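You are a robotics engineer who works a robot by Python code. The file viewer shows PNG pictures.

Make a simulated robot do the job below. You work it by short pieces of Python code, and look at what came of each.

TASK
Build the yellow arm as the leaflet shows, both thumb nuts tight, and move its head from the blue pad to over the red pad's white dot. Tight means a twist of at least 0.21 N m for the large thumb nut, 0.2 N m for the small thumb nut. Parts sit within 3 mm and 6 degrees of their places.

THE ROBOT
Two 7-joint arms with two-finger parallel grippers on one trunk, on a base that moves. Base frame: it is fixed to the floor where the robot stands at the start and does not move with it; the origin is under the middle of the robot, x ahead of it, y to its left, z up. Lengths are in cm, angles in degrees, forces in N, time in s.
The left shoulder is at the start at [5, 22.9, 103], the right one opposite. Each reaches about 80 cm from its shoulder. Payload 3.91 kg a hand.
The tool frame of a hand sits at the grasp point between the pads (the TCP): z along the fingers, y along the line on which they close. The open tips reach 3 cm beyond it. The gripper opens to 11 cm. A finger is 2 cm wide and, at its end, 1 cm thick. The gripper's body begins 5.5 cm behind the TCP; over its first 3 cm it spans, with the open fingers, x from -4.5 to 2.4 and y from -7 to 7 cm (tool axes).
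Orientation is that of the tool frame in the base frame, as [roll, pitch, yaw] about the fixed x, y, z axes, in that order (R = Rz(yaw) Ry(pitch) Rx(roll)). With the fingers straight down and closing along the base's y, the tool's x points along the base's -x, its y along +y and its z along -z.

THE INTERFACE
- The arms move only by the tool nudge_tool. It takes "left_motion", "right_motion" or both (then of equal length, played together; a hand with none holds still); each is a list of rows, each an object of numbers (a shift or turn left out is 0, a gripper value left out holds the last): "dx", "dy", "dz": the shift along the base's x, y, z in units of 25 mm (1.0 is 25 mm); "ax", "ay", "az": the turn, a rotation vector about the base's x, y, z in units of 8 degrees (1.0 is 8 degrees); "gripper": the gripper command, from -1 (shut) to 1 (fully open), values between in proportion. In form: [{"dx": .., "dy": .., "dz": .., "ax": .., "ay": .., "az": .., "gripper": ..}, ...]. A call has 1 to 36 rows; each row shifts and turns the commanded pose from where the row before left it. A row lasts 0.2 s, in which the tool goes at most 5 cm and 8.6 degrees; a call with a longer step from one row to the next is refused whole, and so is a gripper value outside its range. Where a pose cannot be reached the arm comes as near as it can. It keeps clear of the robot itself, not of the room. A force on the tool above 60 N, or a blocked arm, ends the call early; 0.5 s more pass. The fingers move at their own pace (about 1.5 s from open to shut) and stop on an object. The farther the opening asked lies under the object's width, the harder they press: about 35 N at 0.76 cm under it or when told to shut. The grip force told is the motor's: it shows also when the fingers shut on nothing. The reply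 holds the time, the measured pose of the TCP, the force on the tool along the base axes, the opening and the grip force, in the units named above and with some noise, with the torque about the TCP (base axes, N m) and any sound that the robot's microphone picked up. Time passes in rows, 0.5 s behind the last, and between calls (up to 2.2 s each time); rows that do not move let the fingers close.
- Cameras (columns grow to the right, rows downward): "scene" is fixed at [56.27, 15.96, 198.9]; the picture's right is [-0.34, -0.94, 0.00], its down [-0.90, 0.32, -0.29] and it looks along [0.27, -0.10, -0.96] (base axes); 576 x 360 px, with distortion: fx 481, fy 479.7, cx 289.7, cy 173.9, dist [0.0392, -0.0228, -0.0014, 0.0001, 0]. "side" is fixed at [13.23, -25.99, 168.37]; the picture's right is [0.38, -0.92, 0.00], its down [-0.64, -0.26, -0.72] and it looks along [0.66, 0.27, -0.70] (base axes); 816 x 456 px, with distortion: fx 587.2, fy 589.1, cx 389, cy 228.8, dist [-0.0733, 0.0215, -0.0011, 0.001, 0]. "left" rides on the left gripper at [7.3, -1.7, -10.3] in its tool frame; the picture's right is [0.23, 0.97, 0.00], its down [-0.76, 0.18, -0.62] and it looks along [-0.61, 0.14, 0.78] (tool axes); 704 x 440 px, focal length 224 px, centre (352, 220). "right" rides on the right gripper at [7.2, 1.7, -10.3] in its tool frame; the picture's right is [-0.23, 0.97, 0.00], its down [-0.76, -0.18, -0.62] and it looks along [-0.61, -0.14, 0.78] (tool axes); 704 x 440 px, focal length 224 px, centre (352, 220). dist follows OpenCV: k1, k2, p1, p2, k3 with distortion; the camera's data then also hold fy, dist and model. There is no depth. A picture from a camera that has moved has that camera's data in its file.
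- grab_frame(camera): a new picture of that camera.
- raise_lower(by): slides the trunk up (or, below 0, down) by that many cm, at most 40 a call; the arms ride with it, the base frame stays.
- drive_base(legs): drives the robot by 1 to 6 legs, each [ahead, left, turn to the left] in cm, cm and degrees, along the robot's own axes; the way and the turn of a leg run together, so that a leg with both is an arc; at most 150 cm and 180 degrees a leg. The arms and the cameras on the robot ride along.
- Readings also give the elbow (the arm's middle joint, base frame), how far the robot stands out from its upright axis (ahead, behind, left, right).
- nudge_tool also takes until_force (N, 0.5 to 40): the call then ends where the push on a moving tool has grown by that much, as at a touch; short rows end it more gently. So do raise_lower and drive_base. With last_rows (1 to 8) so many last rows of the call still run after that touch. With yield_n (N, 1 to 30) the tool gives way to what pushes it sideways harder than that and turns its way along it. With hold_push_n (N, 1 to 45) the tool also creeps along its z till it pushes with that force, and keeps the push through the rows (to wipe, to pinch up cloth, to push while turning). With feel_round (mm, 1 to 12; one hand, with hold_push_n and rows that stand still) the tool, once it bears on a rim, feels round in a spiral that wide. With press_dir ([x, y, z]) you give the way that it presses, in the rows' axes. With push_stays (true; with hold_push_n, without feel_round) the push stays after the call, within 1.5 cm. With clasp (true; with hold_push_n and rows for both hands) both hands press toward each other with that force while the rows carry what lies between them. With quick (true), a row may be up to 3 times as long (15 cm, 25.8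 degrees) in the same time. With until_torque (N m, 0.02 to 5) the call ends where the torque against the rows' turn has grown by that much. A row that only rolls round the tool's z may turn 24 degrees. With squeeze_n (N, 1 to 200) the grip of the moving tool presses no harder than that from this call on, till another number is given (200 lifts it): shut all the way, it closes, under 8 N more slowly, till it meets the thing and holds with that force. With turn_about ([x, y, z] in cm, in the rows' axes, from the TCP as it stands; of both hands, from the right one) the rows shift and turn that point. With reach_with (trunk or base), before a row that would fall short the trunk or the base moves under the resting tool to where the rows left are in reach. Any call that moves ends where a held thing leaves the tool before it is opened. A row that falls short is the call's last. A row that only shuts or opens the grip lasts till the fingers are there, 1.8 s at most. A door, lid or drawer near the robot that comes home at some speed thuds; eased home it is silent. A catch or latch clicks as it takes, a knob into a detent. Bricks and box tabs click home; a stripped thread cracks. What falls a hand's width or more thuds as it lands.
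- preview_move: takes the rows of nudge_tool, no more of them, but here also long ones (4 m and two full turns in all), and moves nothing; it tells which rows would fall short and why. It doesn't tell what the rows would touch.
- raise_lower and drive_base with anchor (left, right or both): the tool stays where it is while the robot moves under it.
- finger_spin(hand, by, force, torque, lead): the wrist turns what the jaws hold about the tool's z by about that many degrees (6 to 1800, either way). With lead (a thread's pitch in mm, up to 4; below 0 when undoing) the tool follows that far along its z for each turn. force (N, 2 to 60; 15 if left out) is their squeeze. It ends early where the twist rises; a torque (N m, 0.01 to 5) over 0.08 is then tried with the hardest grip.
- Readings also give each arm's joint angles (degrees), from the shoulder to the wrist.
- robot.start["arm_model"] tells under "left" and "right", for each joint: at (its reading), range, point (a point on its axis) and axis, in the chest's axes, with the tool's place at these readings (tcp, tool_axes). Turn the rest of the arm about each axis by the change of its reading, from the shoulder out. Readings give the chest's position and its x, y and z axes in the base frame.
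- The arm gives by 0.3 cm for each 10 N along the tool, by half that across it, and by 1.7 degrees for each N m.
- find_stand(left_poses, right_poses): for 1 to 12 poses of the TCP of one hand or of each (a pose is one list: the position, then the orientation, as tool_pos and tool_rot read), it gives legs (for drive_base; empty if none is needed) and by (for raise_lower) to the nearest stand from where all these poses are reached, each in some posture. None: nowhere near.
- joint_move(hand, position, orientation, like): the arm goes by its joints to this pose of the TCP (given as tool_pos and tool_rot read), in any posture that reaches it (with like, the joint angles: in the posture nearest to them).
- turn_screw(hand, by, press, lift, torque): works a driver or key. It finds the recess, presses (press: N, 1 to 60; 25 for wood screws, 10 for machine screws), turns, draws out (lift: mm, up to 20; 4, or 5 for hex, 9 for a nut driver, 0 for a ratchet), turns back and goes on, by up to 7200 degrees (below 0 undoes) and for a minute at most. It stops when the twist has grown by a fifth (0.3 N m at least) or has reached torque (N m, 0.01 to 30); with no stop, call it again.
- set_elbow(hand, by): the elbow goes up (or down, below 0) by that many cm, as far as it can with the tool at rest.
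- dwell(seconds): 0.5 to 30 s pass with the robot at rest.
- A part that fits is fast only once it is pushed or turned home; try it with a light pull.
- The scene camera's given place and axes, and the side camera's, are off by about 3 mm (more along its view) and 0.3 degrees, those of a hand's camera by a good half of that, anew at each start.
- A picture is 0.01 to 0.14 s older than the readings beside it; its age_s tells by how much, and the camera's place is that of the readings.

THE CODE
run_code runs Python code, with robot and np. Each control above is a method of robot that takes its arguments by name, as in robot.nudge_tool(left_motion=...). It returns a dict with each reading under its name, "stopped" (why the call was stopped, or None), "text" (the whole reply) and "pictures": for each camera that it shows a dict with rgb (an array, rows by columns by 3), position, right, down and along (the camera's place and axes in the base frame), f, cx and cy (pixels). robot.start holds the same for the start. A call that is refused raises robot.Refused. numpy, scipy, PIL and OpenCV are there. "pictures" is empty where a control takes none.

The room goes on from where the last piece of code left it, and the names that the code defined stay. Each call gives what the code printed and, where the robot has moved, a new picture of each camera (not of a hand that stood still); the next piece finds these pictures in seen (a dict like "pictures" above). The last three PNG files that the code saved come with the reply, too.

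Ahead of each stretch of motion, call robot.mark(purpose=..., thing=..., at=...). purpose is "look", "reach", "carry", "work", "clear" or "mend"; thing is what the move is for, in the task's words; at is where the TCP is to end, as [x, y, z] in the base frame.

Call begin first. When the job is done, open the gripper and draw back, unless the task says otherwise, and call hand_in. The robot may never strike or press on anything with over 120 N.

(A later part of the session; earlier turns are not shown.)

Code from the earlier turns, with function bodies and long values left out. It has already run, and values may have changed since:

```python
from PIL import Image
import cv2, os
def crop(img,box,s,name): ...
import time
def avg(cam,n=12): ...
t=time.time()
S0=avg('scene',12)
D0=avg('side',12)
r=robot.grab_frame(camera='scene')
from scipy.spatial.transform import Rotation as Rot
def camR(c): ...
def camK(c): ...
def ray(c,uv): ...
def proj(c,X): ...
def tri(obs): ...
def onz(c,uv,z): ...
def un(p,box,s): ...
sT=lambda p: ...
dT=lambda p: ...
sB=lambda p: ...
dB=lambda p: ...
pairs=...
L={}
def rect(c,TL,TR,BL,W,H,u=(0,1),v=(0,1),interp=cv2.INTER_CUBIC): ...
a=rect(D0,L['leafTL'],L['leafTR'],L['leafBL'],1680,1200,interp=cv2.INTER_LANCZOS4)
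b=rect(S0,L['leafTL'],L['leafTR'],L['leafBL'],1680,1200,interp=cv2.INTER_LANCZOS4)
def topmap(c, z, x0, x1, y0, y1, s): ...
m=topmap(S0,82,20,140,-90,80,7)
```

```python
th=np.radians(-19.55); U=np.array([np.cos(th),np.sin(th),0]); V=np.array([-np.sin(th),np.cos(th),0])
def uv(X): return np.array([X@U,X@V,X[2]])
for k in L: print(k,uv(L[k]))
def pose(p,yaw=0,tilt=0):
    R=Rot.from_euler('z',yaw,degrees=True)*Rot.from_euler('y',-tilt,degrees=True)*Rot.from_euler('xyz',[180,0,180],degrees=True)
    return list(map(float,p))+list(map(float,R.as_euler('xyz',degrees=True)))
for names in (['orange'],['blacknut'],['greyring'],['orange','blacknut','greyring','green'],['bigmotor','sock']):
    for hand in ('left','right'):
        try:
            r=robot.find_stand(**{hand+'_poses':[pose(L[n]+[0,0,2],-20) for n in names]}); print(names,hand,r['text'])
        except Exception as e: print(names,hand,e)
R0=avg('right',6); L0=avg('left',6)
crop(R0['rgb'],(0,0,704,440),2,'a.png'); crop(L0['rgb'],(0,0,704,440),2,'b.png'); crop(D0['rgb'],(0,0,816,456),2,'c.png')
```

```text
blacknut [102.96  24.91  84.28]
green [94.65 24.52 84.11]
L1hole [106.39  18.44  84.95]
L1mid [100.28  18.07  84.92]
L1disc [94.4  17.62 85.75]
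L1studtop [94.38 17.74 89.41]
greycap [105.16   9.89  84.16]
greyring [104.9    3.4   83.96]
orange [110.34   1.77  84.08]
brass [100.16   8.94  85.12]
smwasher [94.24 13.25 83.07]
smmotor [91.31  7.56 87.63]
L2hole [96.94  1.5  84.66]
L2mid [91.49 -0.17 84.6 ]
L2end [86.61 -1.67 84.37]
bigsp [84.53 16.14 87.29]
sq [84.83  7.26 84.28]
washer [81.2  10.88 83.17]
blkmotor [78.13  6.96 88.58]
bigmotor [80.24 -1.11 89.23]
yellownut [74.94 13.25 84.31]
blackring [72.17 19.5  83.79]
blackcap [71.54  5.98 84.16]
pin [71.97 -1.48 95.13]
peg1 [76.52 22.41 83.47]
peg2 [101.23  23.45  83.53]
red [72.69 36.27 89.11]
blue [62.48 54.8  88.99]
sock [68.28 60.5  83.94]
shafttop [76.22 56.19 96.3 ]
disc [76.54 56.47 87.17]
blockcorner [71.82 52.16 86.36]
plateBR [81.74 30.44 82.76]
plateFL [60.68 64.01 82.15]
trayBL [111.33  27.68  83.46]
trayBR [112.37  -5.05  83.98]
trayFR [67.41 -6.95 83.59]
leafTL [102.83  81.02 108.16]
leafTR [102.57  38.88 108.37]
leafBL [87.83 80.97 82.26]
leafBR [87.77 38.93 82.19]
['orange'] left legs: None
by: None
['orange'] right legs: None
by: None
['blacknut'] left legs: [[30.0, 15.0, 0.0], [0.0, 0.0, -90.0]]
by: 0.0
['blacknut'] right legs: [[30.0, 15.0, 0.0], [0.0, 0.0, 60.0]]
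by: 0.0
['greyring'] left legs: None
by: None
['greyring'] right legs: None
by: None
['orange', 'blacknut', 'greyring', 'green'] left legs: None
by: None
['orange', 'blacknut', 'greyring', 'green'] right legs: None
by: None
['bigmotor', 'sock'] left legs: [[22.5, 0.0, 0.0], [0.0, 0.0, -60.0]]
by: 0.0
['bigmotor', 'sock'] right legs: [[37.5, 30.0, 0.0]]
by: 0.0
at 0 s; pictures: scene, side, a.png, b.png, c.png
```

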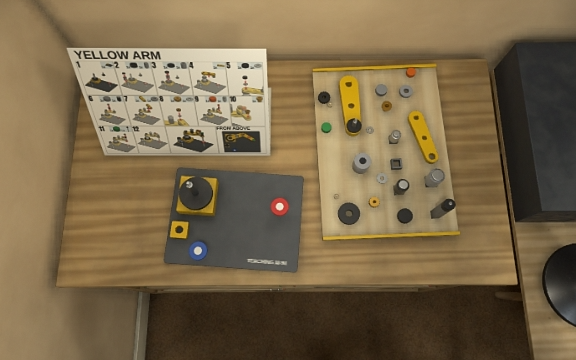

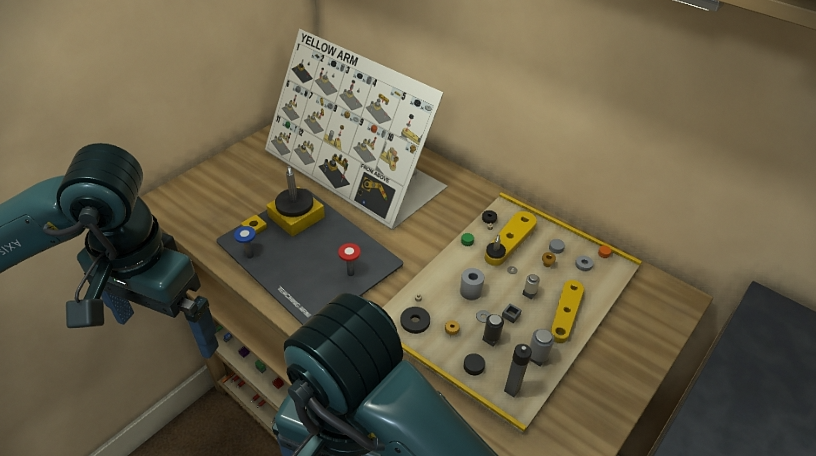

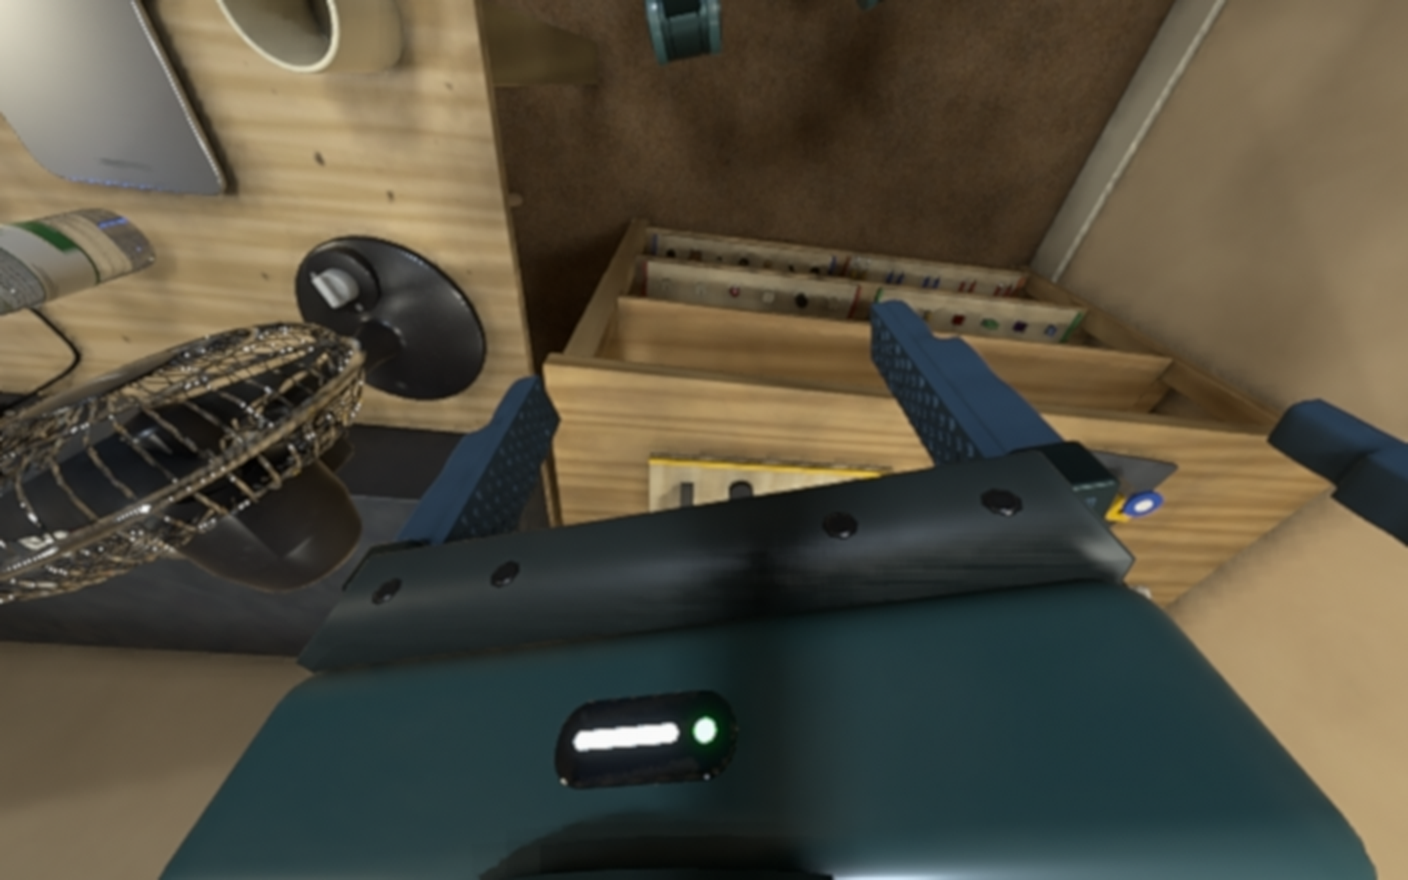

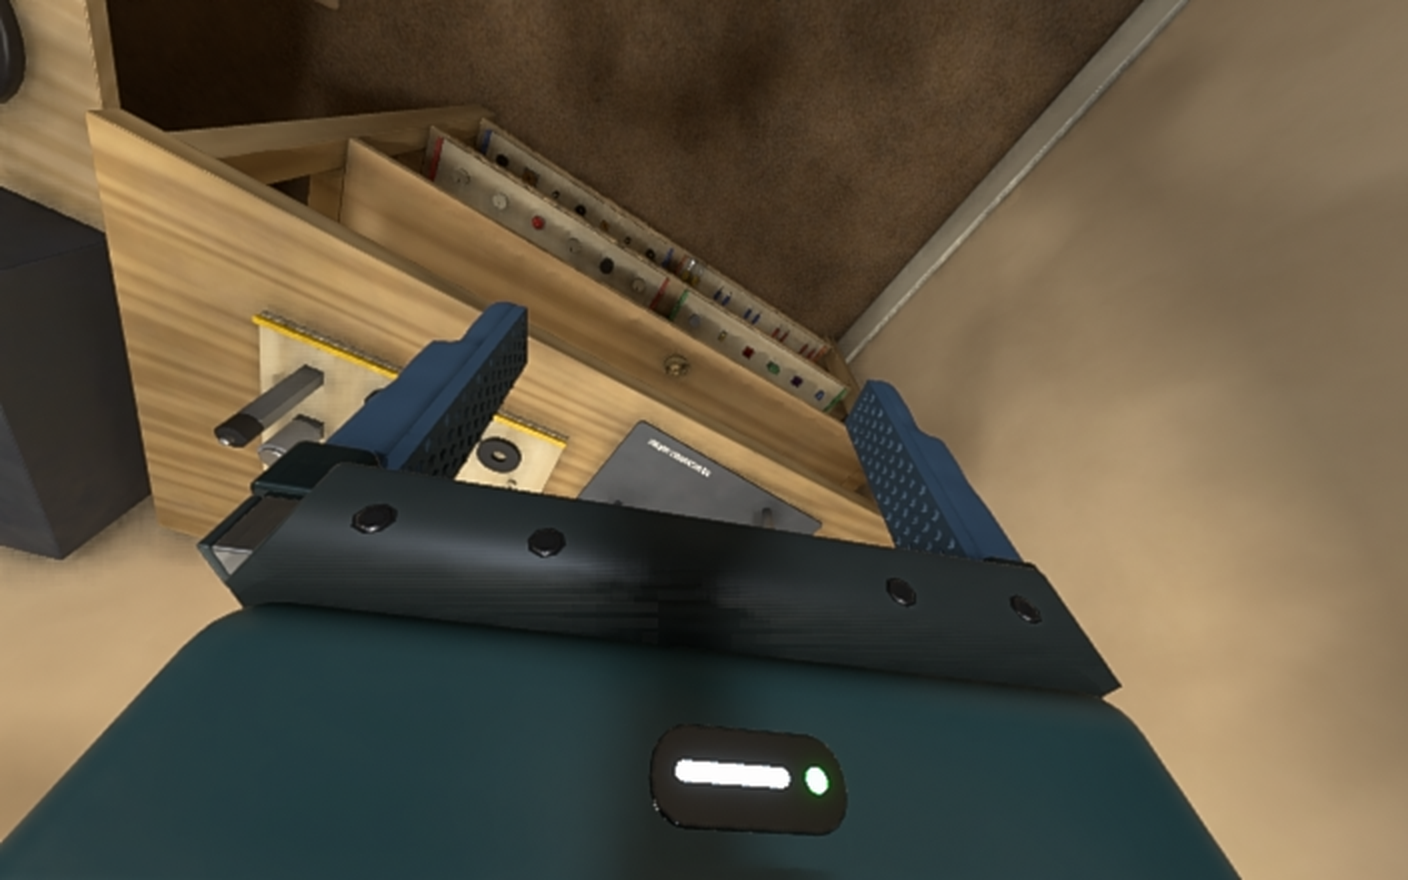

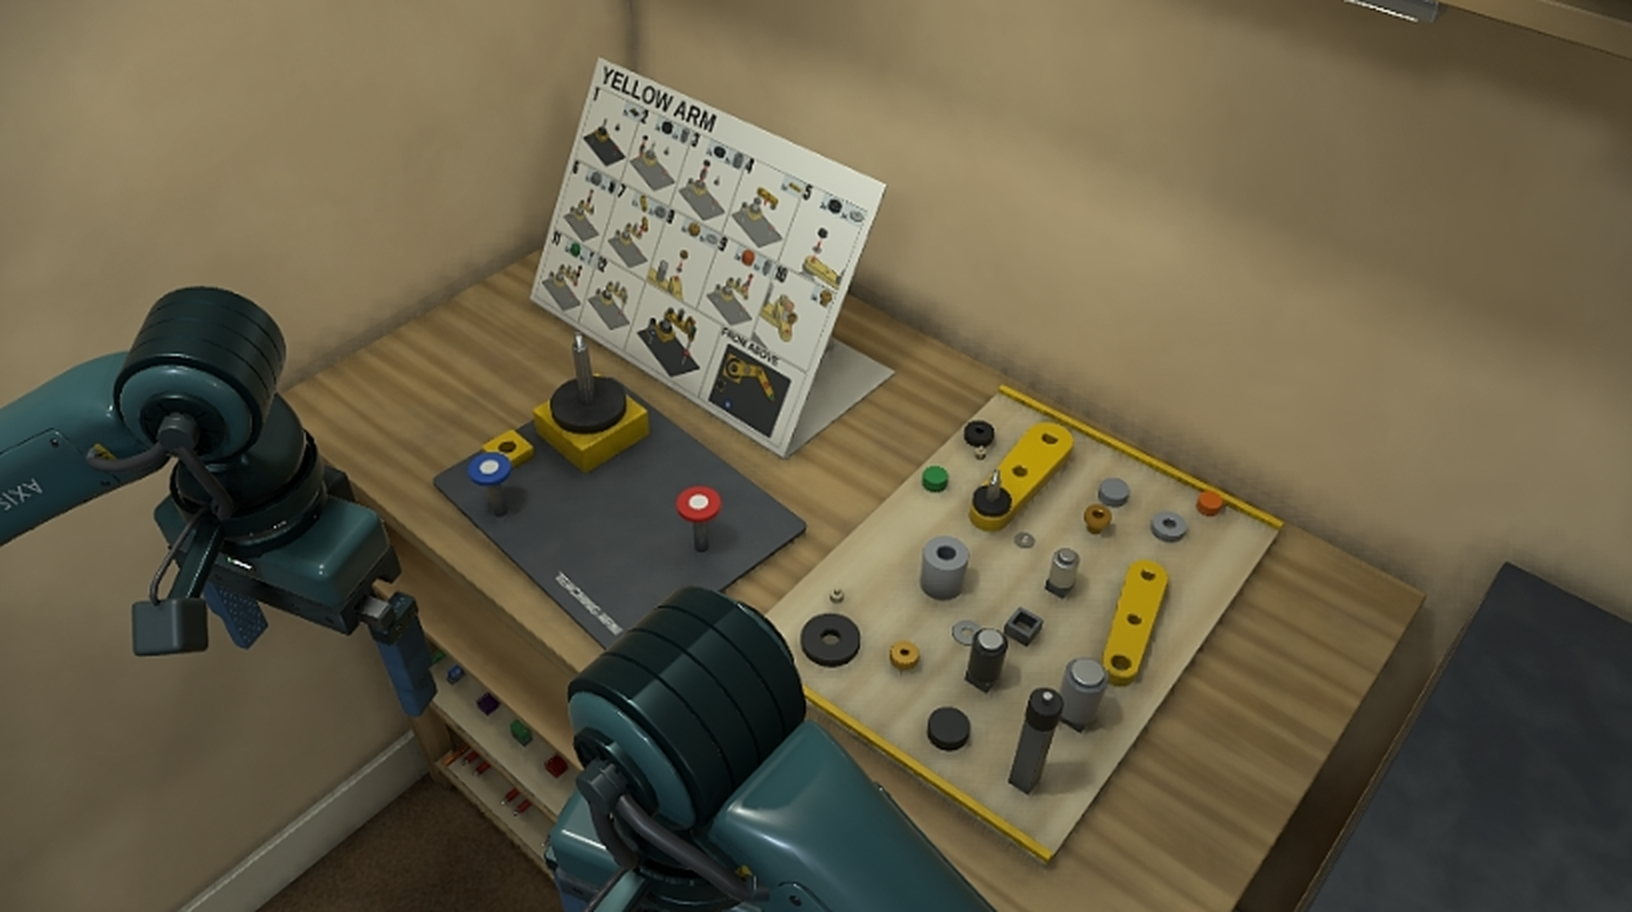

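```python
h=lambda p:(p[0]/2-.5,p[1]/2-.5)
for n,p,z in [('wheelR outer front',(658,62),5),('wheelR inner front',(722,52),5),('wheelR outer front',(658,62),10),('wheel other',(868,8),5),('deskleg R foot',(632,220),0),('deskleg R foot2',(650,222),0),('shelf bottom L',(1030,270),10),('wall skirting',(1030,265),0),('wall skirting2',(1175,2),0),('sidetab leg foot',(597,84),0),('sidetab leg foot',(597,40),0)]:
    X=onz(R0,h(p),z); print(n,X,uv(X))
for n,a,b in [('desk corner',(546,362),(88,113)),('legfoot',(634,220),(478,105)),('drawer corner',(619,297),(349,138)),('tray1 corner',(640,260),(430,127)),('tray',(650,460),(254,316))]:
    X,e=tri([(R0,h(a)),(L0,h(b))]); print(n,X,uv(X),e)
# side table edge at several heights
for z in (70,75,80):
    print(z,[uv(onz(R0,h(p),z)) for p in [(474,2),(530,370)]],[uv(onz(S0,p,z)) for p in [(519,290),(530,358)]],[uv(onz(L0,h(p),z)) for p in [(88,2),(105,100)]])
for n,a,b in [('fanbase',(484,340),(543,288))]:
    print(uv(onz(R0,h(a),77)),uv(onz(S0,b,77)))
for z in (100,110,120): print('fan cage',z,uv(onz(R0,h((362,350)),z)))
```

```text
wheelR outer front [ 19.02 -22.15   5.  ] [ 25.34 -14.51   5.  ]
wheelR inner front [20.54 -8.81  5.  ] [22.31 -1.43  5.  ]
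wheelR outer front [ 19.25 -21.79  10.  ] [ 25.43 -14.09  10.  ]
wheel other [20.73 20.62  5.  ] [12.64 26.37  5.  ]
deskleg R foot [ 47.46 -38.37   0.  ] [ 57.57 -20.27   0.  ]
deskleg R foot2 [ 49.   -33.94   0.  ] [ 57.53 -15.58   0.  ]
shelf bottom L [80.39 59.34 10.  ] [55.9  82.82 10.  ]
wall skirting [83.67 65.23  0.  ] [57.02 89.47  0.  ]
wall skirting2 [34.07 83.07  0.  ] [ 4.31 89.69  0.  ]
sidetab leg foot [ 19.26 -36.82   0.  ] [ 30.47 -28.25   0.  ]
sidetab leg foot [ 12.4  -34.07   0.  ] [ 23.08 -27.96   0.  ]
desk corner [ 45.11 -36.95  82.01] [ 54.88 -19.72  82.01] [0.4337474495022491, 0.43374744950226324]
legfoot [ 47.37 -37.51   2.07] [ 57.19 -19.5    2.07] [0.16151559917072403, 0.1615155991707252]
drawer corner [ 48.24 -33.41  55.74] [ 56.64 -15.34  55.74] [0.28458569719972643, 0.2845856971997427]
tray1 corner [ 48.13 -32.03  36.71] [ 56.07 -14.08  36.71] [0.03385201797534691, 0.033852017975333125]
tray [ 60.53 -29.24  83.49] [66.82 -7.3  83.49] [0.15724700178503284, 0.15724700178503329]
70 [array([ 24.19, -26.2 ,  70.  ]), array([ 62.99, -26.18,  70.  ])] [array([ 54.63, -25.46,  70.  ]), array([ 38.17, -25.81,  70.  ])] [array([ 52.36, -29.38,  70.  ]), array([ 60.72, -29.22,  70.  ])]
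75 [array([ 24.49, -24.31,  75.  ]), array([ 59.93, -24.29,  75.  ])] [array([ 54.36, -23.16,  75.  ]), array([ 38.54, -23.5 ,  75.  ])] [array([ 50.11, -24.94,  75.  ]), array([ 57.74, -24.79,  75.  ])]
80 [array([ 24.79, -22.42,  80.  ]), array([ 56.86, -22.4 ,  80.  ])] [array([ 54.09, -20.86,  80.  ]), array([ 38.91, -21.18,  80.  ])] [array([ 47.87, -20.5 ,  80.  ]), array([ 54.76, -20.36,  80.  ])]
[ 55.06 -28.57  77.  ] [ 54.74 -28.12  77.  ]
fan cage 100 [ 44.28 -25.95 100.  ]
fan cage 110 [ 38.26 -18.15 110.  ]
fan cage 120 [ 32.25 -10.34 120.  ]
at 0 s; pictures: none, as the robot has not moved
```

```python
from scipy.optimize import least_squares
AM=robot.start['arm_model']
def fk(hand,q,full=False):
    m=AM[hand]; R=np.eye(3); t=np.zeros(3); pts=[]
    for i in range(7):
        a=np.array(m['axis'][i]); a=a/np.linalg.norm(a); p=np.array(m['point'][i])
        pts.append(R@p+t)
        Ri=Rot.from_rotvec(a*np.radians(q[i]-m['at'][i])).as_matrix()
        t=R@(p-Ri@p)+t; R=R@Ri
    T=R@np.array(m['tcp'])+t; RT=R@np.array(m['tool_axes']).T
    return (T,RT,pts) if full else (T,RT)
def Rtool(yaw=0,tilt=0):
    return (Rot.from_euler('z',yaw,degrees=True)*Rot.from_euler('y',-tilt,degrees=True)*Rot.from_euler('xyz',[180,0,180],degrees=True)).as_matrix()
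def ik(hand,p,R,stand,q0=None,w=0.003):
    x,y,hd,z=stand; Rb=Rot.from_euler('z',hd,degrees=True).as_matrix()
    pl=Rb.T@(np.array(p)-[x,y,z]); Rl=Rb.T@R; m=AM[hand]; rg=np.array(m['range'])
    q0=np.clip(np.array(m['at'] if q0 is None else q0,float),rg[:,0]+1,rg[:,1]-1)
    def f(q):
        T,RT=fk(hand,q); return np.r_[T-pl,Rot.from_matrix(RT@Rl.T).as_rotvec()*30,w*(q-q0)]
    s=least_squares(f,q0,bounds=(rg[:,0],rg[:,1]),max_nfev=100)
    T,RT,pts=fk(hand,s.x,True)
    return s.x,np.linalg.norm(s.fun[:6]),Rb@pts[3]+[x,y,z]
for q4 in (2,10,20,30,40):
    q=np.array(AM['right']['at']); q[3]=q4; T,RT,pts=fk('right',q,True); print(q4,np.linalg.norm(pts[5]-pts[1]))
def standof(phi,su,sv,z=111):
    hd=phi-19.55; Rb=Rot.from_euler('z',hd,degrees=True).as_matrix()
    c=su*U+sv*V-Rb@np.array([5,-22.9,0]); return (c[0],c[1],hd,z)
for phi,su,sv in [(70,47,20),(80,50,20)]:
    st=standof(phi,su,sv); print(phi,np.round(st,1),uv(np.array([st[0],st[1],0])))
    for n,dz in [('orange',2),('greyring',2),('blacknut',2),('bigmotor',1),('pin',1),('blackring',2),('blackcap',2),('sock',7),('shafttop',4),('blue',24),('red',12)]:
        out=[]
        for yaw in (-20,70):
            q,e,el=ik('right',L[n]+[0,0,dz],Rtool(yaw),st); out.append(f"{np.round(q).astype(int)} e={e:.1f} elz={el[2]:.0f}")
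        print('  ',n,*out)
# view of robot's base and fan
print([uv(onz(R0,(x,0),z)) for x in (352,) for z in (0,30)], onz(R0,(380,0),0),onz(R0,(380,0),30))
crop(R0['rgb'],(280,0,480,60),6,'a.png')
```

```text
2 61.05552794150965
10 61.11190805354436
20 60.76391562994827
30 59.953598352507505
40 58.687128399313
70 [ 30.1  13.8  50.4 111. ] [23.77 23.13  0.  ]
   orange [ 108  102 -115   34  -90   78 -172] e=6.2 elz=109 [ -66   96  -39   16 -164  -73 -108] e=4.4 elz=110
   greyring [ 105  106 -110   41  -90   82 -172] e=2.0 elz=109 [ -50   99  -55   25 -164  -72 -109] e=0.1 elz=112
   blacknut [ 105   90 -118   53  -82   79 -148] e=0.0 elz=111 [ -59  128  -45   53 -158  -59  -94] e=0.0 elz=119
   bigmotor [  41  147 -104  107  -51   45 -172] e=0.5 elz=130 [   0  139 -106  107 -161  -34 -138] e=0.0 elz=133
   pin [ 100  147  -79  109  -92  115 -149] e=9.3 elz=107 [  94  139  -77  144  -81  115 -172] e=22.0 elz=110
   blackring [ 103  140 -109  137 -105   90 -111] e=0.0 elz=105 [ -19  147  -66  137 -136   -7 -133] e=0.0 elz=134
   blackcap [  28  147 -106  131  -63   22 -152] e=0.0 elz=133 [  -1  141 -100  131 -144  -13 -153] e=0.0 elz=134
   sock [ 105   50 -113   91  -81   78  -72] e=0.0 elz=116 [ 102   51 -109   91  -82   80 -162] e=0.0 elz=115
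   shafttop [ 115   60 -110   86  -78   92  -85] e=0.0 elz=118 [  93   61  -79   87  -90  104 -172] e=0.6 elz=112
   blue [ 130   50 -105   97  -63  103  -63] e=0.0 elz=124 [ 122   51  -94   97  -67  108 -151] e=0.0 elz=122
   red [ 121   97 -100  125  -80  109  -79] e=0.0 elz=110 [ 122   97 -100  125  -80  110 -169] e=0.0 elz=110
80 [ 31.4   9.1  60.4 111. ] [26.58 19.05  0.  ]
   orange [  99  115 -105   38  -90   80 -172] e=4.2 elz=109 [ -29   84 -144    8  -95  -82 -110] e=1.9 elz=108
   greyring [  99  120 -103   47  -90   83 -172] e=0.2 elz=108 [   4  106 -109   46 -164  -61 -113] e=0.0 elz=118
   blacknut [ 105  107 -109   65  -92   84 -141] e=0.0 elz=108 [ -39  123  -59   65 -164  -51  -93] e=0.0 elz=122
   bigmotor [ 110  147  -85   92 -106  115 -157] e=10.4 elz=103 [   6  141 -121  113 -153  -32 -147] e=0.0 elz=134
   pin [144  49  53 127  68  65  78] e=0.0 elz=127 [152  45  51 127  63  59  -8] e=0.0 elz=130
   blackring [  79  147 -105  143 -101   70 -103] e=0.0 elz=115 [  -7  144  -79  143 -109   -1 -161] e=0.0 elz=135
   blackcap [   4  142 -116  136 -119  -14  -90] e=0.0 elz=134 [   9  144 -117  136 -136  -10 -165] e=0.0 elz=135
   sock [ 106   59 -114   94  -82   80  -66] e=0.0 elz=115 [ 104   59 -111   94  -83   81 -156] e=0.0 elz=115
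   shafttop [ 117   69 -110   91  -81   95  -79] e=0.0 elz=116 [ 115   70 -107   91  -81   96 -169] e=0.0 elz=116
   blue [ 131   56 -105   99  -64  106  -56] e=0.0 elz=123 [ 124   57  -95   99  -67  110 -144] e=0.0 elz=121
   red [122 105 -96 130 -80 114 -72] e=0.0 elz=108 [ 124  105  -98  130  -80  115 -162] e=0.0 elz=107
[array([14.66, -5.8 ,  0.  ]), array([17.72, -5.47, 30.  ])] [14.5   0.75  0.  ] [16.87 -2.57 30.  ]
at 0 s; pictures: a.png
```

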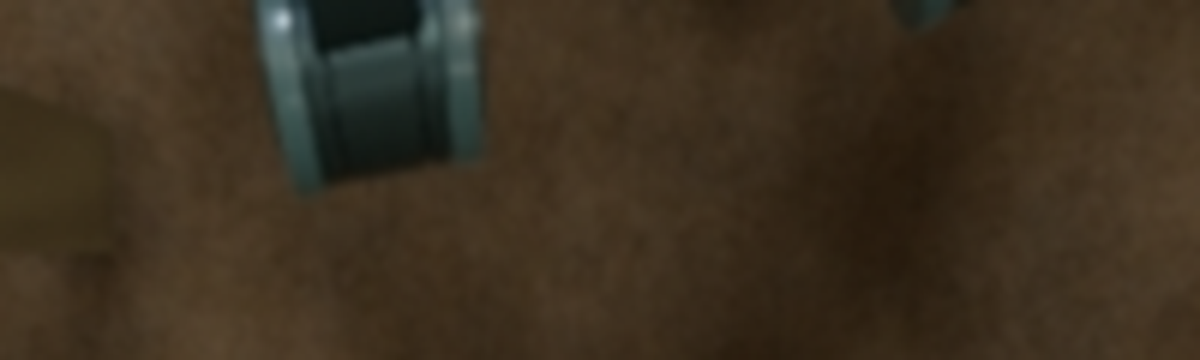

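```python
def fkf(hand):
    m=AM[hand]; A=np.array(m['axis']); A=A/np.linalg.norm(A,axis=1)[:,None]; Pp=np.array(m['point']); at=np.array(m['at'])
    Ks=[np.array([[0,-a[2],a[1]],[a[2],0,-a[0]],[-a[1],a[0],0]]) for a in A]; K2=[k@k for k in Ks]; tcp=np.array(m['tcp']); TA=np.array(m['tool_axes']).T; I=np.eye(3)
    def f(q):
        R=I;t=np.zeros(3);pts=[];ax=[]
        for i in range(7):
            pts.append(R@Pp[i]+t); ax.append(R@A[i]); th=np.radians(q[i]-at[i]); Ri=I+np.sin(th)*Ks[i]+(1-np.cos(th))*K2[i]
            t=R@(Pp[i]-Ri@Pp[i])+t; R=R@Ri
        return R@tcp+t,R@TA,np.array(pts),np.array(ax)
    return f
FK={h_:fkf(h_) for h_ in ('left','right')}
def ik2(hand,p,R,stand,q0,mar=4,it=60):
    x,y,hd,z=stand; Rb=Rot.from_euler('z',hd,degrees=True).as_matrix(); pl=Rb.T@(np.array(p)-[x,y,z]); Rl=Rb.T@R
    rg=np.array(AM[hand]['range'])+[mar,-mar]; q=np.clip(np.array(q0,float),rg[:,0],rg[:,1])
    for i in range(it):
        T,RT,pts,ax=FK[hand](q); e=np.r_[pl-T,30*cv2.Rodrigues(Rl@RT.T)[0].ravel()]
        if np.linalg.norm(e)<0.03: break
        J=np.r_[np.cross(ax,T-pts).T,30*ax.T]; free=np.ones(7,bool)
        for k in range(3):
            Jf=J*free; dq=np.degrees(Jf.T@np.linalg.solve(Jf@Jf.T+4*np.eye(6),e))
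            bad=((q<=rg[:,0])&(dq<0))|((q>=rg[:,1])&(dq>0))
            if not bad.any(): break
            free&=~bad
        q=np.clip(q+dq*min(1,15/max(1e-6,np.abs(dq).max())),rg[:,0],rg[:,1])
    return q,np.linalg.norm(e),Rb@pts[3]+[x,y,z]
qn=[115,70,-100,85,-75,95,-100]
tests=[('orange',2),('greyring',2),('greycap',2),('blacknut',2),('bigmotor',1),('bigmotor',10),('pin',1),('pin',13),('blackring',2),('blackcap',2),('L2mid',2),('sock',5),('shafttop',8),('blue',24),('red',12)]
for phi in (30,45,55,65):
  for sv in (10,16):
    su=52-16*np.cos(np.radians(phi)); st=standof(phi,su,sv,110); out=[]
    for n,dz in tests:
        p=L[n]+[0,0,dz]; best=None
        d=p-(su*U+sv*V); yw=np.degrees(np.arctan2(d[1],d[0]))
        for tilt in (0,10,20,30,40):
            q,e,el=ik2('right',p,Rtool(yw+(30 if tilt==0 else 0),tilt),st,qn)
            if e<0.15: best=tilt;break
        out.append(f"{n}:{best}/{el[2]:.0f}")
    print(phi,sv,round(su,1),*out)
```

```text
30 10 38.1 orange:None/106 greyring:30/109 greycap:20/108 blacknut:20/108 bigmotor:0/110 bigmotor:0/110 pin:0/107 pin:0/116 blackring:0/111 blackcap:0/109 L2mid:10/111 sock:10/112 shafttop:10/118 blue:10/124 red:0/118
30 16 38.1 orange:None/106 greyring:30/109 greycap:30/109 blacknut:20/109 bigmotor:0/109 bigmotor:0/109 pin:0/106 pin:0/116 blackring:0/110 blackcap:0/108 L2mid:10/111 sock:10/113 shafttop:10/119 blue:10/125 red:0/117
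45 10 40.7 orange:40/109 greyring:20/110 greycap:20/110 blacknut:20/110 bigmotor:0/106 bigmotor:0/108 pin:0/105 pin:0/117 blackring:0/110 blackcap:0/106 L2mid:10/109 sock:10/112 shafttop:10/119 blue:10/124 red:0/117
45 16 40.7 orange:40/108 greyring:20/109 greycap:20/110 blacknut:10/109 bigmotor:0/105 bigmotor:0/108 pin:0/105 pin:0/116 blackring:0/109 blackcap:0/105 L2mid:10/108 sock:10/113 shafttop:10/119 blue:0/123 red:0/115
55 10 42.8 orange:30/110 greyring:10/110 greycap:10/110 blacknut:10/110 bigmotor:0/103 bigmotor:0/108 pin:0/105 pin:0/116 blackring:0/109 blackcap:0/104 L2mid:10/106 sock:10/112 shafttop:10/118 blue:10/123 red:0/116
55 16 42.8 orange:30/109 greyring:10/110 greycap:10/110 blacknut:10/110 bigmotor:0/102 bigmotor:0/108 pin:0/105 pin:0/116 blackring:0/107 blackcap:0/103 L2mid:10/105 sock:10/113 shafttop:10/118 blue:0/122 red:0/114
65 10 45.2 orange:20/110 greyring:10/109 greycap:10/110 blacknut:10/110 bigmotor:0/101 bigmotor:0/108 pin:None/101 pin:None/111 blackring:0/107 blackcap:0/103 L2mid:0/104 sock:10/112 shafttop:10/118 blue:10/122 red:0/114
65 16 45.2 orange:20/109 greyring:10/108 greycap:10/109 blacknut:10/110 bigmotor:0/123 bigmotor:0/108 pin:None/106 pin:None/112 blackring:0/105 blackcap:None/116 L2mid:10/102 sock:10/113 shafttop:10/118 blue:0/122 red:0/112
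at 0 s; pictures: none, as the robot has not moved
```

```python
for phi in (45,55,62):
  for sv in (12,17):
    su=52-16*np.cos(np.radians(phi)); st=standof(phi,su,sv,110); out=[]
    for n,dz in tests:
        p=L[n]+[0,0,dz]; best=None
        d=p-(su*U+sv*V); yw=np.degrees(np.arctan2(d[1],d[0]))
        for tilt in (0,5,10,15,20,25,30,40):
            q,e,el=ik2('right',p,Rtool(yw-180,-tilt),st,[115,70,-100,85,-75,95,20])
            if e<0.15: best=tilt;break
        out.append(f"{n}:{best}/{el[2]:.0f}/q2={q[1]:.0f},q4={q[3]:.0f}")
    print(phi,sv,round(su,1),np.round(st,1),*out,'\n')
```

```text
45 12 40.7 [ 28.   16.2  25.4 110. ] orange:40/109/q2=70,q4=38 greyring:15/109/q2=66,q4=28 greycap:15/109/q2=61,q4=31 blacknut:10/109/q2=45,q4=24 bigmotor:0/105/q2=114,q4=102 bigmotor:0/108/q2=110,q4=100 pin:0/104/q2=125,q4=119 pin:0/116/q2=124,q4=110 blackring:0/110/q2=91,q4=123 blackcap:0/105/q2=119,q4=125 L2mid:0/109/q2=92,q4=69 sock:0/112/q2=11,q4=56 shafttop:0/119/q2=15,q4=43 blue:0/124/q2=17,q4=68 red:0/117/q2=57,q4=102 

45 17 40.7 [ 29.7  20.9  25.4 110. ] orange:40/108/q2=71,q4=31 greyring:15/108/q2=64,q4=16 greycap:15/109/q2=64,q4=28 blacknut:10/109/q2=53,q4=32 bigmotor:0/104/q2=118,q4=97 bigmotor:0/108/q2=114,q4=95 pin:0/105/q2=129,q4=114 pin:0/116/q2=129,q4=105 blackring:0/108/q2=101,q4=124 blackcap:0/104/q2=126,q4=122 L2mid:0/109/q2=95,q4=64 sock:0/113/q2=22,q4=73 shafttop:0/119/q2=27,q4=61 blue:0/124/q2=26,q4=81 red:0/116/q2=66,q4=109 

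55 12 42.8 [ 27.   12.7  35.4 110. ] orange:25/109/q2=73,q4=22 greyring:5/107/q2=66,q4=8 greycap:5/109/q2=65,q4=18 blacknut:5/109/q2=57,q4=29 bigmotor:0/102/q2=128,q4=107 bigmotor:0/108/q2=123,q4=105 pin:0/104/q2=138,q4=123 pin:0/116/q2=137,q4=114 blackring:0/108/q2=103,q4=127 blackcap:0/103/q2=132,q4=129 L2mid:0/106/q2=108,q4=77 sock:0/112/q2=21,q4=60 shafttop:0/119/q2=26,q4=50 blue:0/124/q2=25,q4=71 red:0/116/q2=67,q4=106 

55 17 42.8 [ 28.7  17.4  35.4 110. ] orange:30/109/q2=79,q4=28 greyring:10/109/q2=78,q4=25 greycap:5/108/q2=65,q4=8 blacknut:0/109/q2=56,q4=19 bigmotor:0/102/q2=132,q4=102 bigmotor:0/109/q2=128,q4=100 pin:0/105/q2=143,q4=118 pin:0/116/q2=142,q4=109 blackring:0/106/q2=114,q4=129 blackcap:0/102/q2=140,q4=126 L2mid:0/106/q2=111,q4=72 sock:0/113/q2=31,q4=76 shafttop:0/119/q2=37,q4=67 blue:0/124/q2=34,q4=84 red:0/114/q2=76,q4=113 

62 12 44.5 [ 26.8   9.9  42.4 110. ] orange:20/109/q2=81,q4=25 greyring:0/107/q2=73,q4=8 greycap:0/109/q2=72,q4=18 blacknut:0/110/q2=63,q4=29 bigmotor:0/101/q2=137,q4=110 bigmotor:0/109/q2=133,q4=108 pin:None/101/q2=143,q4=140 pin:None/110/q2=143,q4=140 blackring:0/107/q2=112,q4=131 blackcap:0/102/q2=142,q4=133 L2mid:0/104/q2=119,q4=82 sock:0/113/q2=28,q4=63 shafttop:0/119/q2=34,q4=55 blue:0/123/q2=31,q4=73 red:0/114/q2=74,q4=109 

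62 17 44.5 [ 28.5  14.7  42.4 110. ] orange:25/109/q2=88,q4=30 greyring:5/110/q2=85,q4=25 greycap:0/108/q2=71,q4=8 blacknut:0/110/q2=71,q4=37 bigmotor:0/100/q2=141,q4=106 bigmotor:0/108/q2=137,q4=104 pin:None/104/q2=143,q4=140 pin:None/110/q2=143,q4=140 blackring:0/105/q2=123,q4=132 blackcap:0/122/q2=143,q4=130 L2mid:0/103/q2=122,q4=77 sock:0/113/q2=38,q4=79 shafttop:0/119/q2=45,q4=70 blue:0/123/q2=40,q4=86 red:0/112/q2=83,q4=116
at 0 s; pictures: none, as the robot has not moved
```

```python
def show(r,keys=('right',)):
    s=f"t={r['clock']} stopped={r['stopped']}"
    for k in keys: s+=f" | {k} pos={r[k+'_tool_pos']} rot={r[k+'_tool_rot']} F={r[k+'_wrist_force']} M={r[k+'_moment']} w={r[k+'_width']} g={r[k+'_finger_force']} q={r[k+'_joint angles']} el={r[k+'_elbow']}"
    print(s)
robot.mark(purpose='reach',thing='a stand at the desk for the parts tray and base plate',at=[58,20,124])
r=robot.raise_lower(by=7)
t_=np.radians(35.4); Vm=np.array([[np.sin(t_)/t_,-(1-np.cos(t_))/t_],[(1-np.cos(t_))/t_,np.sin(t_)/t_]])
a,l=np.linalg.solve(Vm,[22.5,14]); print(a,l)
r=robot.drive_base(legs=[[float(a),float(l),35.4]]); print(r['text'])
```

```text
26.10457837762257 6.601010026222748
clock: 3.8
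left_tool_pos: [47.34, 47.17, 123.61]
left_tool_rot: [-179.9, 0.1, -144.7]
left_wrist_force: [0.3, 0.5, 0.2]
left_moment: [-0.02, 0.01, -0.03]
left_width: 10.97
left_finger_force: 0.1
left_joint angles: [131.5, 28.1, -87.3, 81.9, -54.2, 115.2, -117.0]
left_elbow: [23.12, 58.51, 128.8]
right_tool_pos: [57.11, 20.18, 124.23]
right_tool_rot: [-179.8, 0.0, -144.6]
right_wrist_force: [-0.2, -0.1, -0.2]
right_moment: [0.0, 0.01, -0.01]
right_width: 11.02
right_finger_force: 0.0
right_joint angles: [137.5, 36.7, -85.2, 96.6, -44.7, 115.1, -107.8]
right_elbow: [63.58, -5.42, 129.43]
trunk travel left (down, up): [-32.0, 18.3]
robot x, y, heading: [22.44, 13.67, 35.4]
stands out: [44.3, 29.5, 42.1, 46.1]
chest position: [22.35, 13.87, 110.02]
chest axes: [[0.8154, 0.579, -0.0003], [-0.579, 0.8154, -0.0002], [0.0002, 0.0003, 1.0]]
at 4 s; pictures: scene, right, left, side
```

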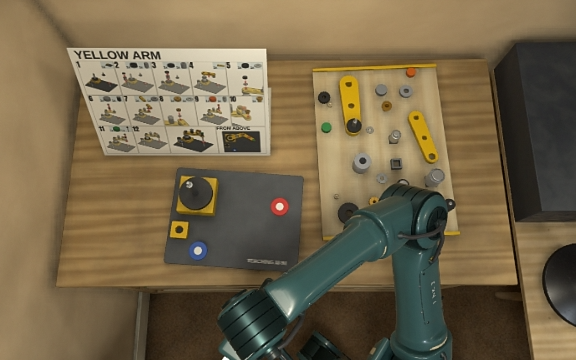

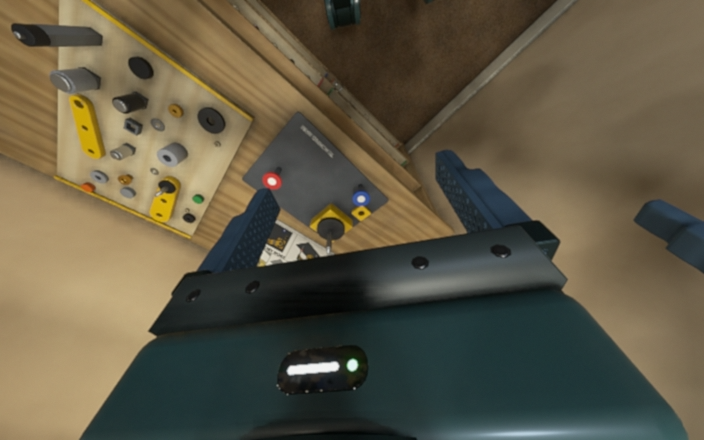

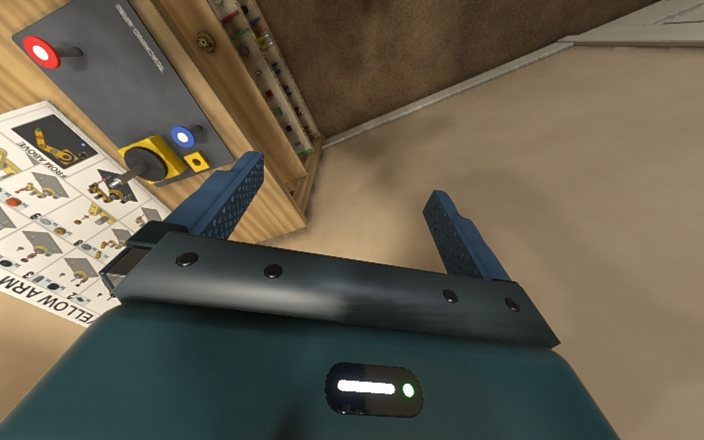

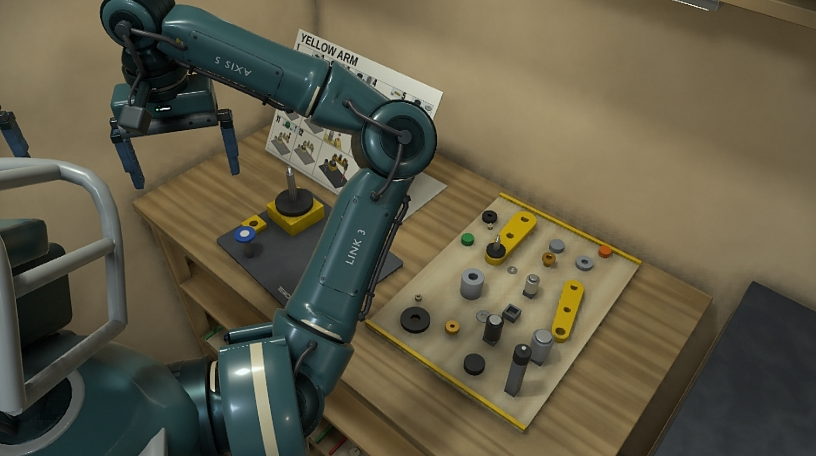

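```python
S1=avg('scene',4); R1=avg('right',4); L1=avg('left',6)
crop(S1['rgb'],(260,270,460,360),7,'a.png'); crop(R1['rgb'],(220,0,460,130),6,'b.png')
a=rect(L1,L['leafTL'],L['leafTR'],L['leafBL'],1680,1200,interp=cv2.INTER_LANCZOS4); Image.fromarray(a).save('c.png')
```

```text
at 4 s; pictures: a.png, b.png, c.png
```

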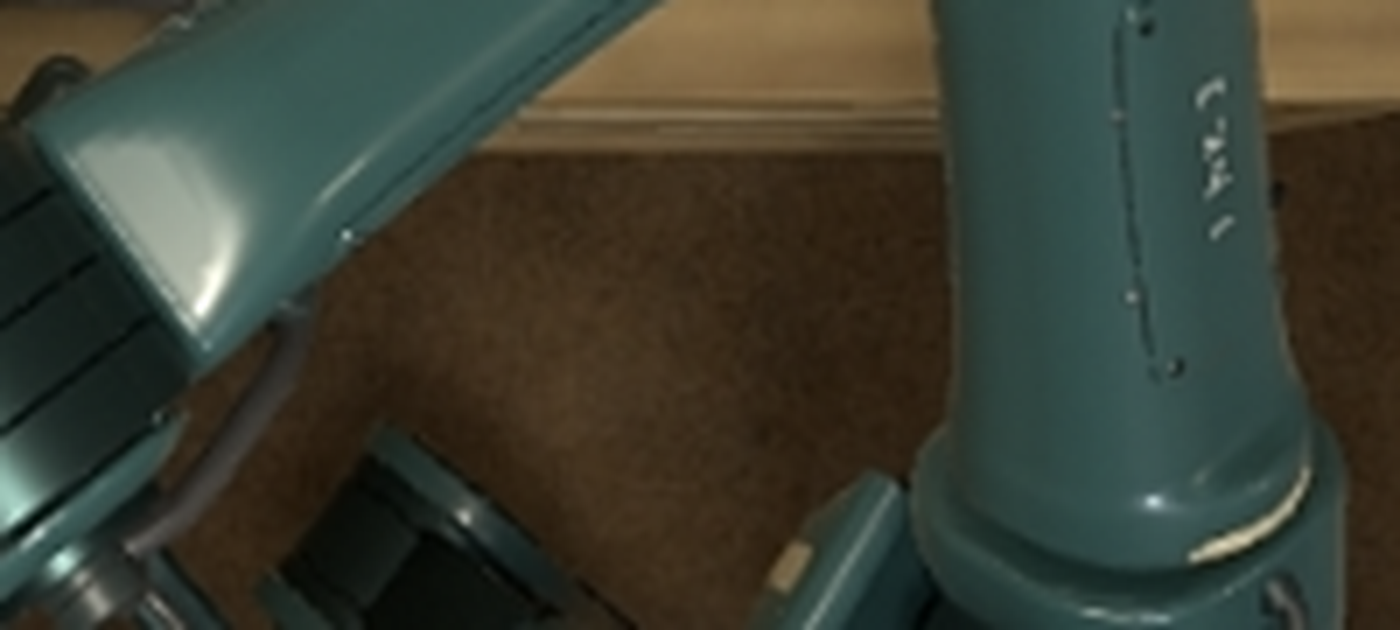

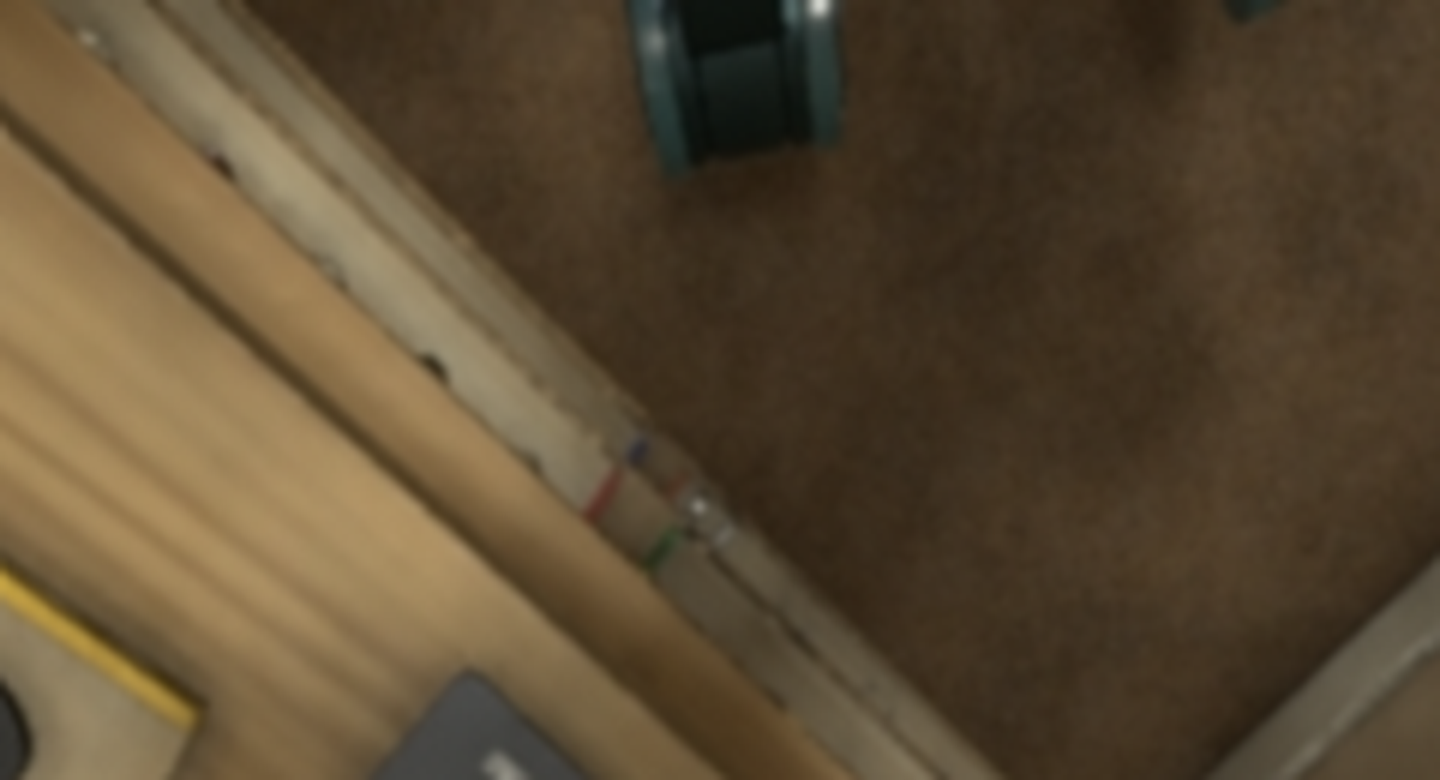

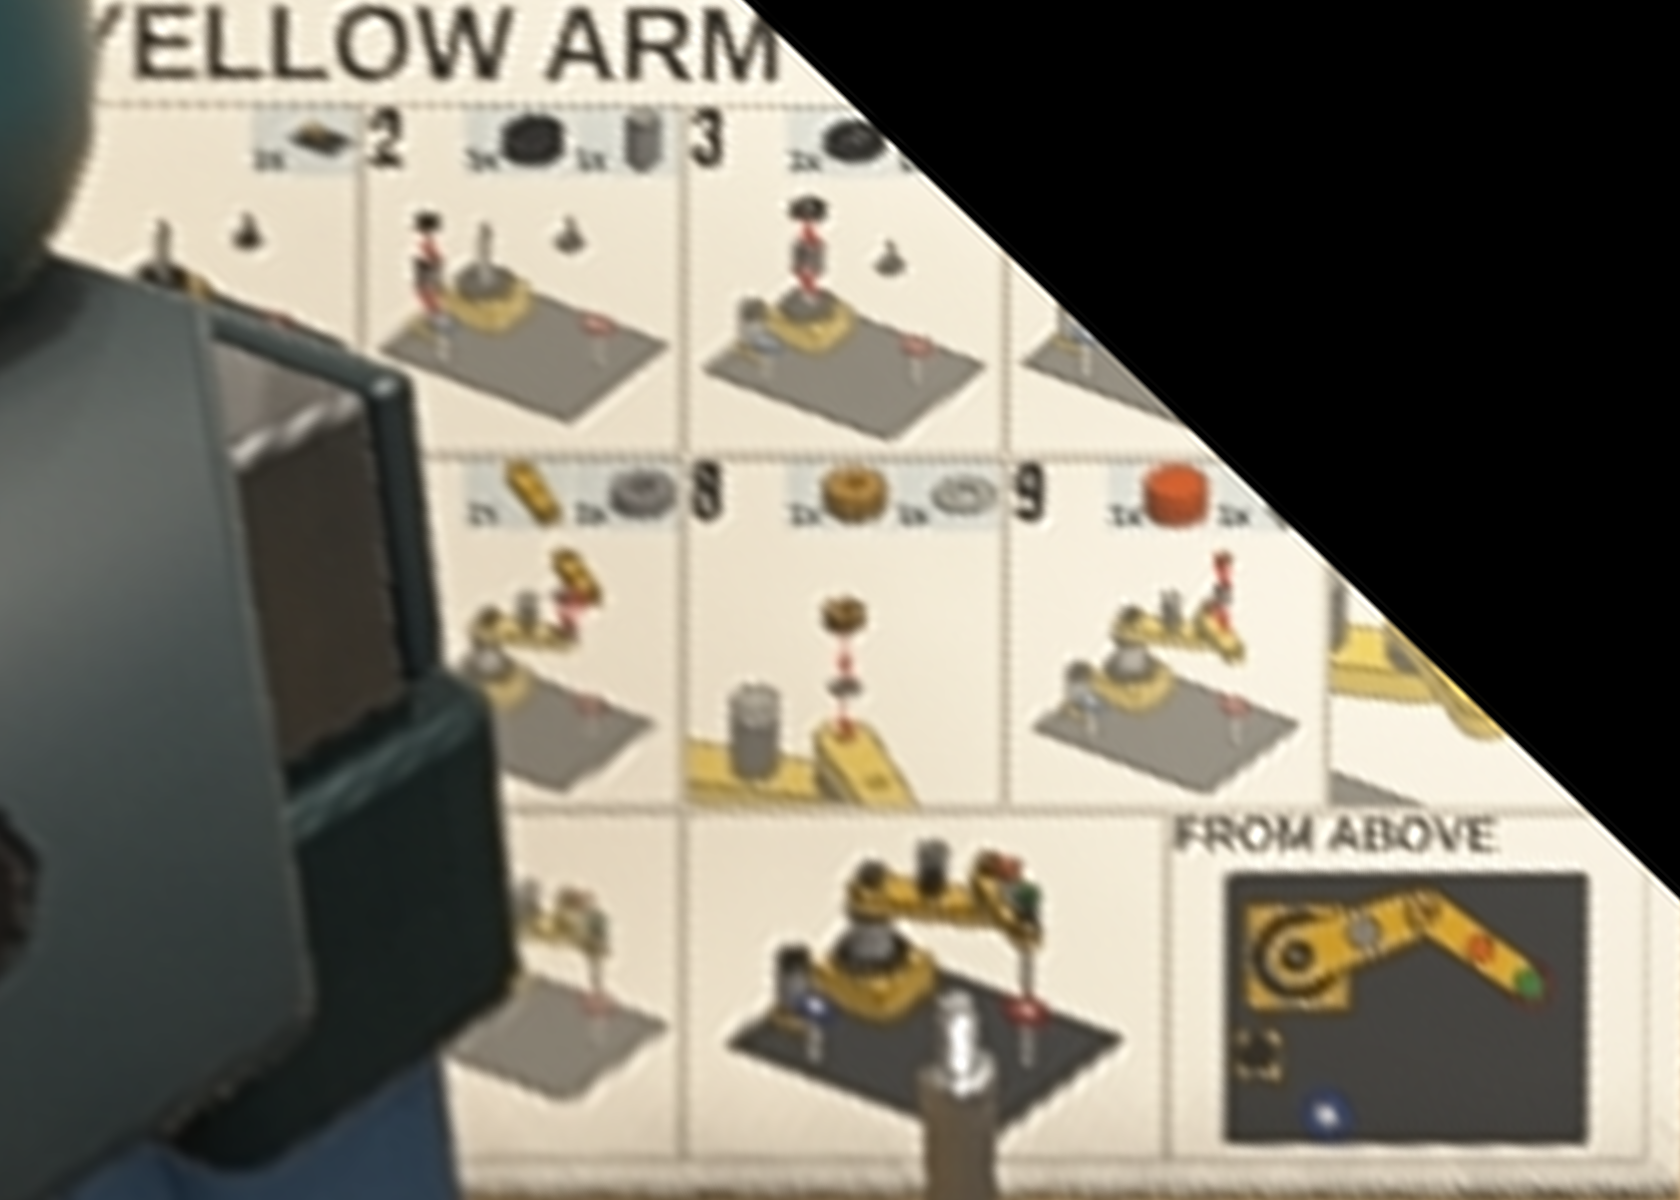

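```python
X,e=tri([(S1,un((385,425),(260,270),7)),(R1,un((675,180),(220,0),6))]); print(X,uv(X),e)
Rb=Rot.from_euler('z',35.4,degrees=True).as_matrix(); c=np.array([22.4,13.8,0])
print('robot frame',Rb.T@(X-c))
for z in (8,16,25):
    for p in [(385,425),(470,500),(560,590),(640,628),(258,590)]:
        Y=onz(S1,un(p,(260,270),7),z); print(z,p,uv(Y),Rb.T@(Y-c))
print('shelf front',[uv(onz(S1,un((700,152),(260,270),7),z)) for z in (5,10,15)])
print('drawer knob',[uv(onz(L1,(205,42),z)) for z in (55,60,65,70)],[uv(onz(L0,(338,183),z)) for z in (55,60,65,70)], uv(tri([(L1,(205,42)),(L0,(338,183))])[0]))
print('base',uv(c),'shoulder',uv(c+Rb@[5,-22.9,0]))
print('wall shelf',[ (lambda o,v,u_: uv(o+v*(u_-o@U)/(v@U)))(*ray(D0,(760,16)),u_) for u_ in (90,95,100,115)])
```

```text
[49.97  9.77 35.68] [43.82 25.93 35.68] [0.030211017054018838, 0.03021101705402282]
robot frame [ 20.14 -19.26  35.68]
8 (385, 425) [43.15 24.55  8.  ] [ 18.62 -19.5    8.  ]
8 (470, 500) [39.34 20.08  8.  ] [ 12.78 -18.95   8.  ]
8 (560, 590) [34.85 15.42  8.  ] [  6.39 -17.94   8.  ]
8 (640, 628) [32.97 11.26  8.  ] [  1.91 -18.8    8.  ]
8 (258, 590) [34.86 31.43  8.  ] [19.5  -8.76  8.  ]
16 (385, 425) [43.34 24.94 16.  ] [ 19.05 -19.43  16.  ]
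16 (470, 500) [39.69 20.65 16.  ] [ 13.45 -18.91  16.  ]
16 (560, 590) [35.39 16.2  16.  ] [  7.33 -17.94  16.  ]
16 (640, 628) [33.59 12.21 16.  ] [  3.04 -18.76  16.  ]
16 (258, 590) [35.4  31.53 16.  ] [19.89 -9.14 16.  ]
25 (385, 425) [43.55 25.38 25.  ] [ 19.53 -19.35  25.  ]
25 (470, 500) [40.09 21.3  25.  ] [ 14.21 -18.86  25.  ]
25 (560, 590) [35.99 17.07 25.  ] [  8.39 -17.94  25.  ]
25 (640, 628) [34.28 13.28 25.  ] [  4.31 -18.71  25.  ]
25 (258, 590) [36.   31.65 25.  ] [20.33 -9.57 25.  ]
shelf front [array([57.56,  6.55,  5.  ]), array([57.31,  7.25, 10.  ]), array([57.05,  7.96, 15.  ])]
drawer knob [array([63.83, 38.44, 55.  ]), array([61.44, 39.39, 60.  ]), array([59.05, 40.33, 65.  ]), array([56.67, 41.28, 70.  ])] [array([63.35, 38.54, 55.  ]), array([60.81, 37.33, 60.  ]), array([58.26, 36.13, 65.  ]), array([55.72, 34.92, 70.  ])] [63.5  38.51 55.18]
base [16.49 20.5   0.  ] shoulder [38.11 11.44  0.  ]
wall shelf [array([ 90.  , -10.16, 143.02]), array([ 95.  ,  -9.45, 141.18]), array([100.  ,  -8.73, 139.34]), array([115.  ,  -6.57, 133.82])]
at 4 s; pictures: none, as the robot has not moved
```

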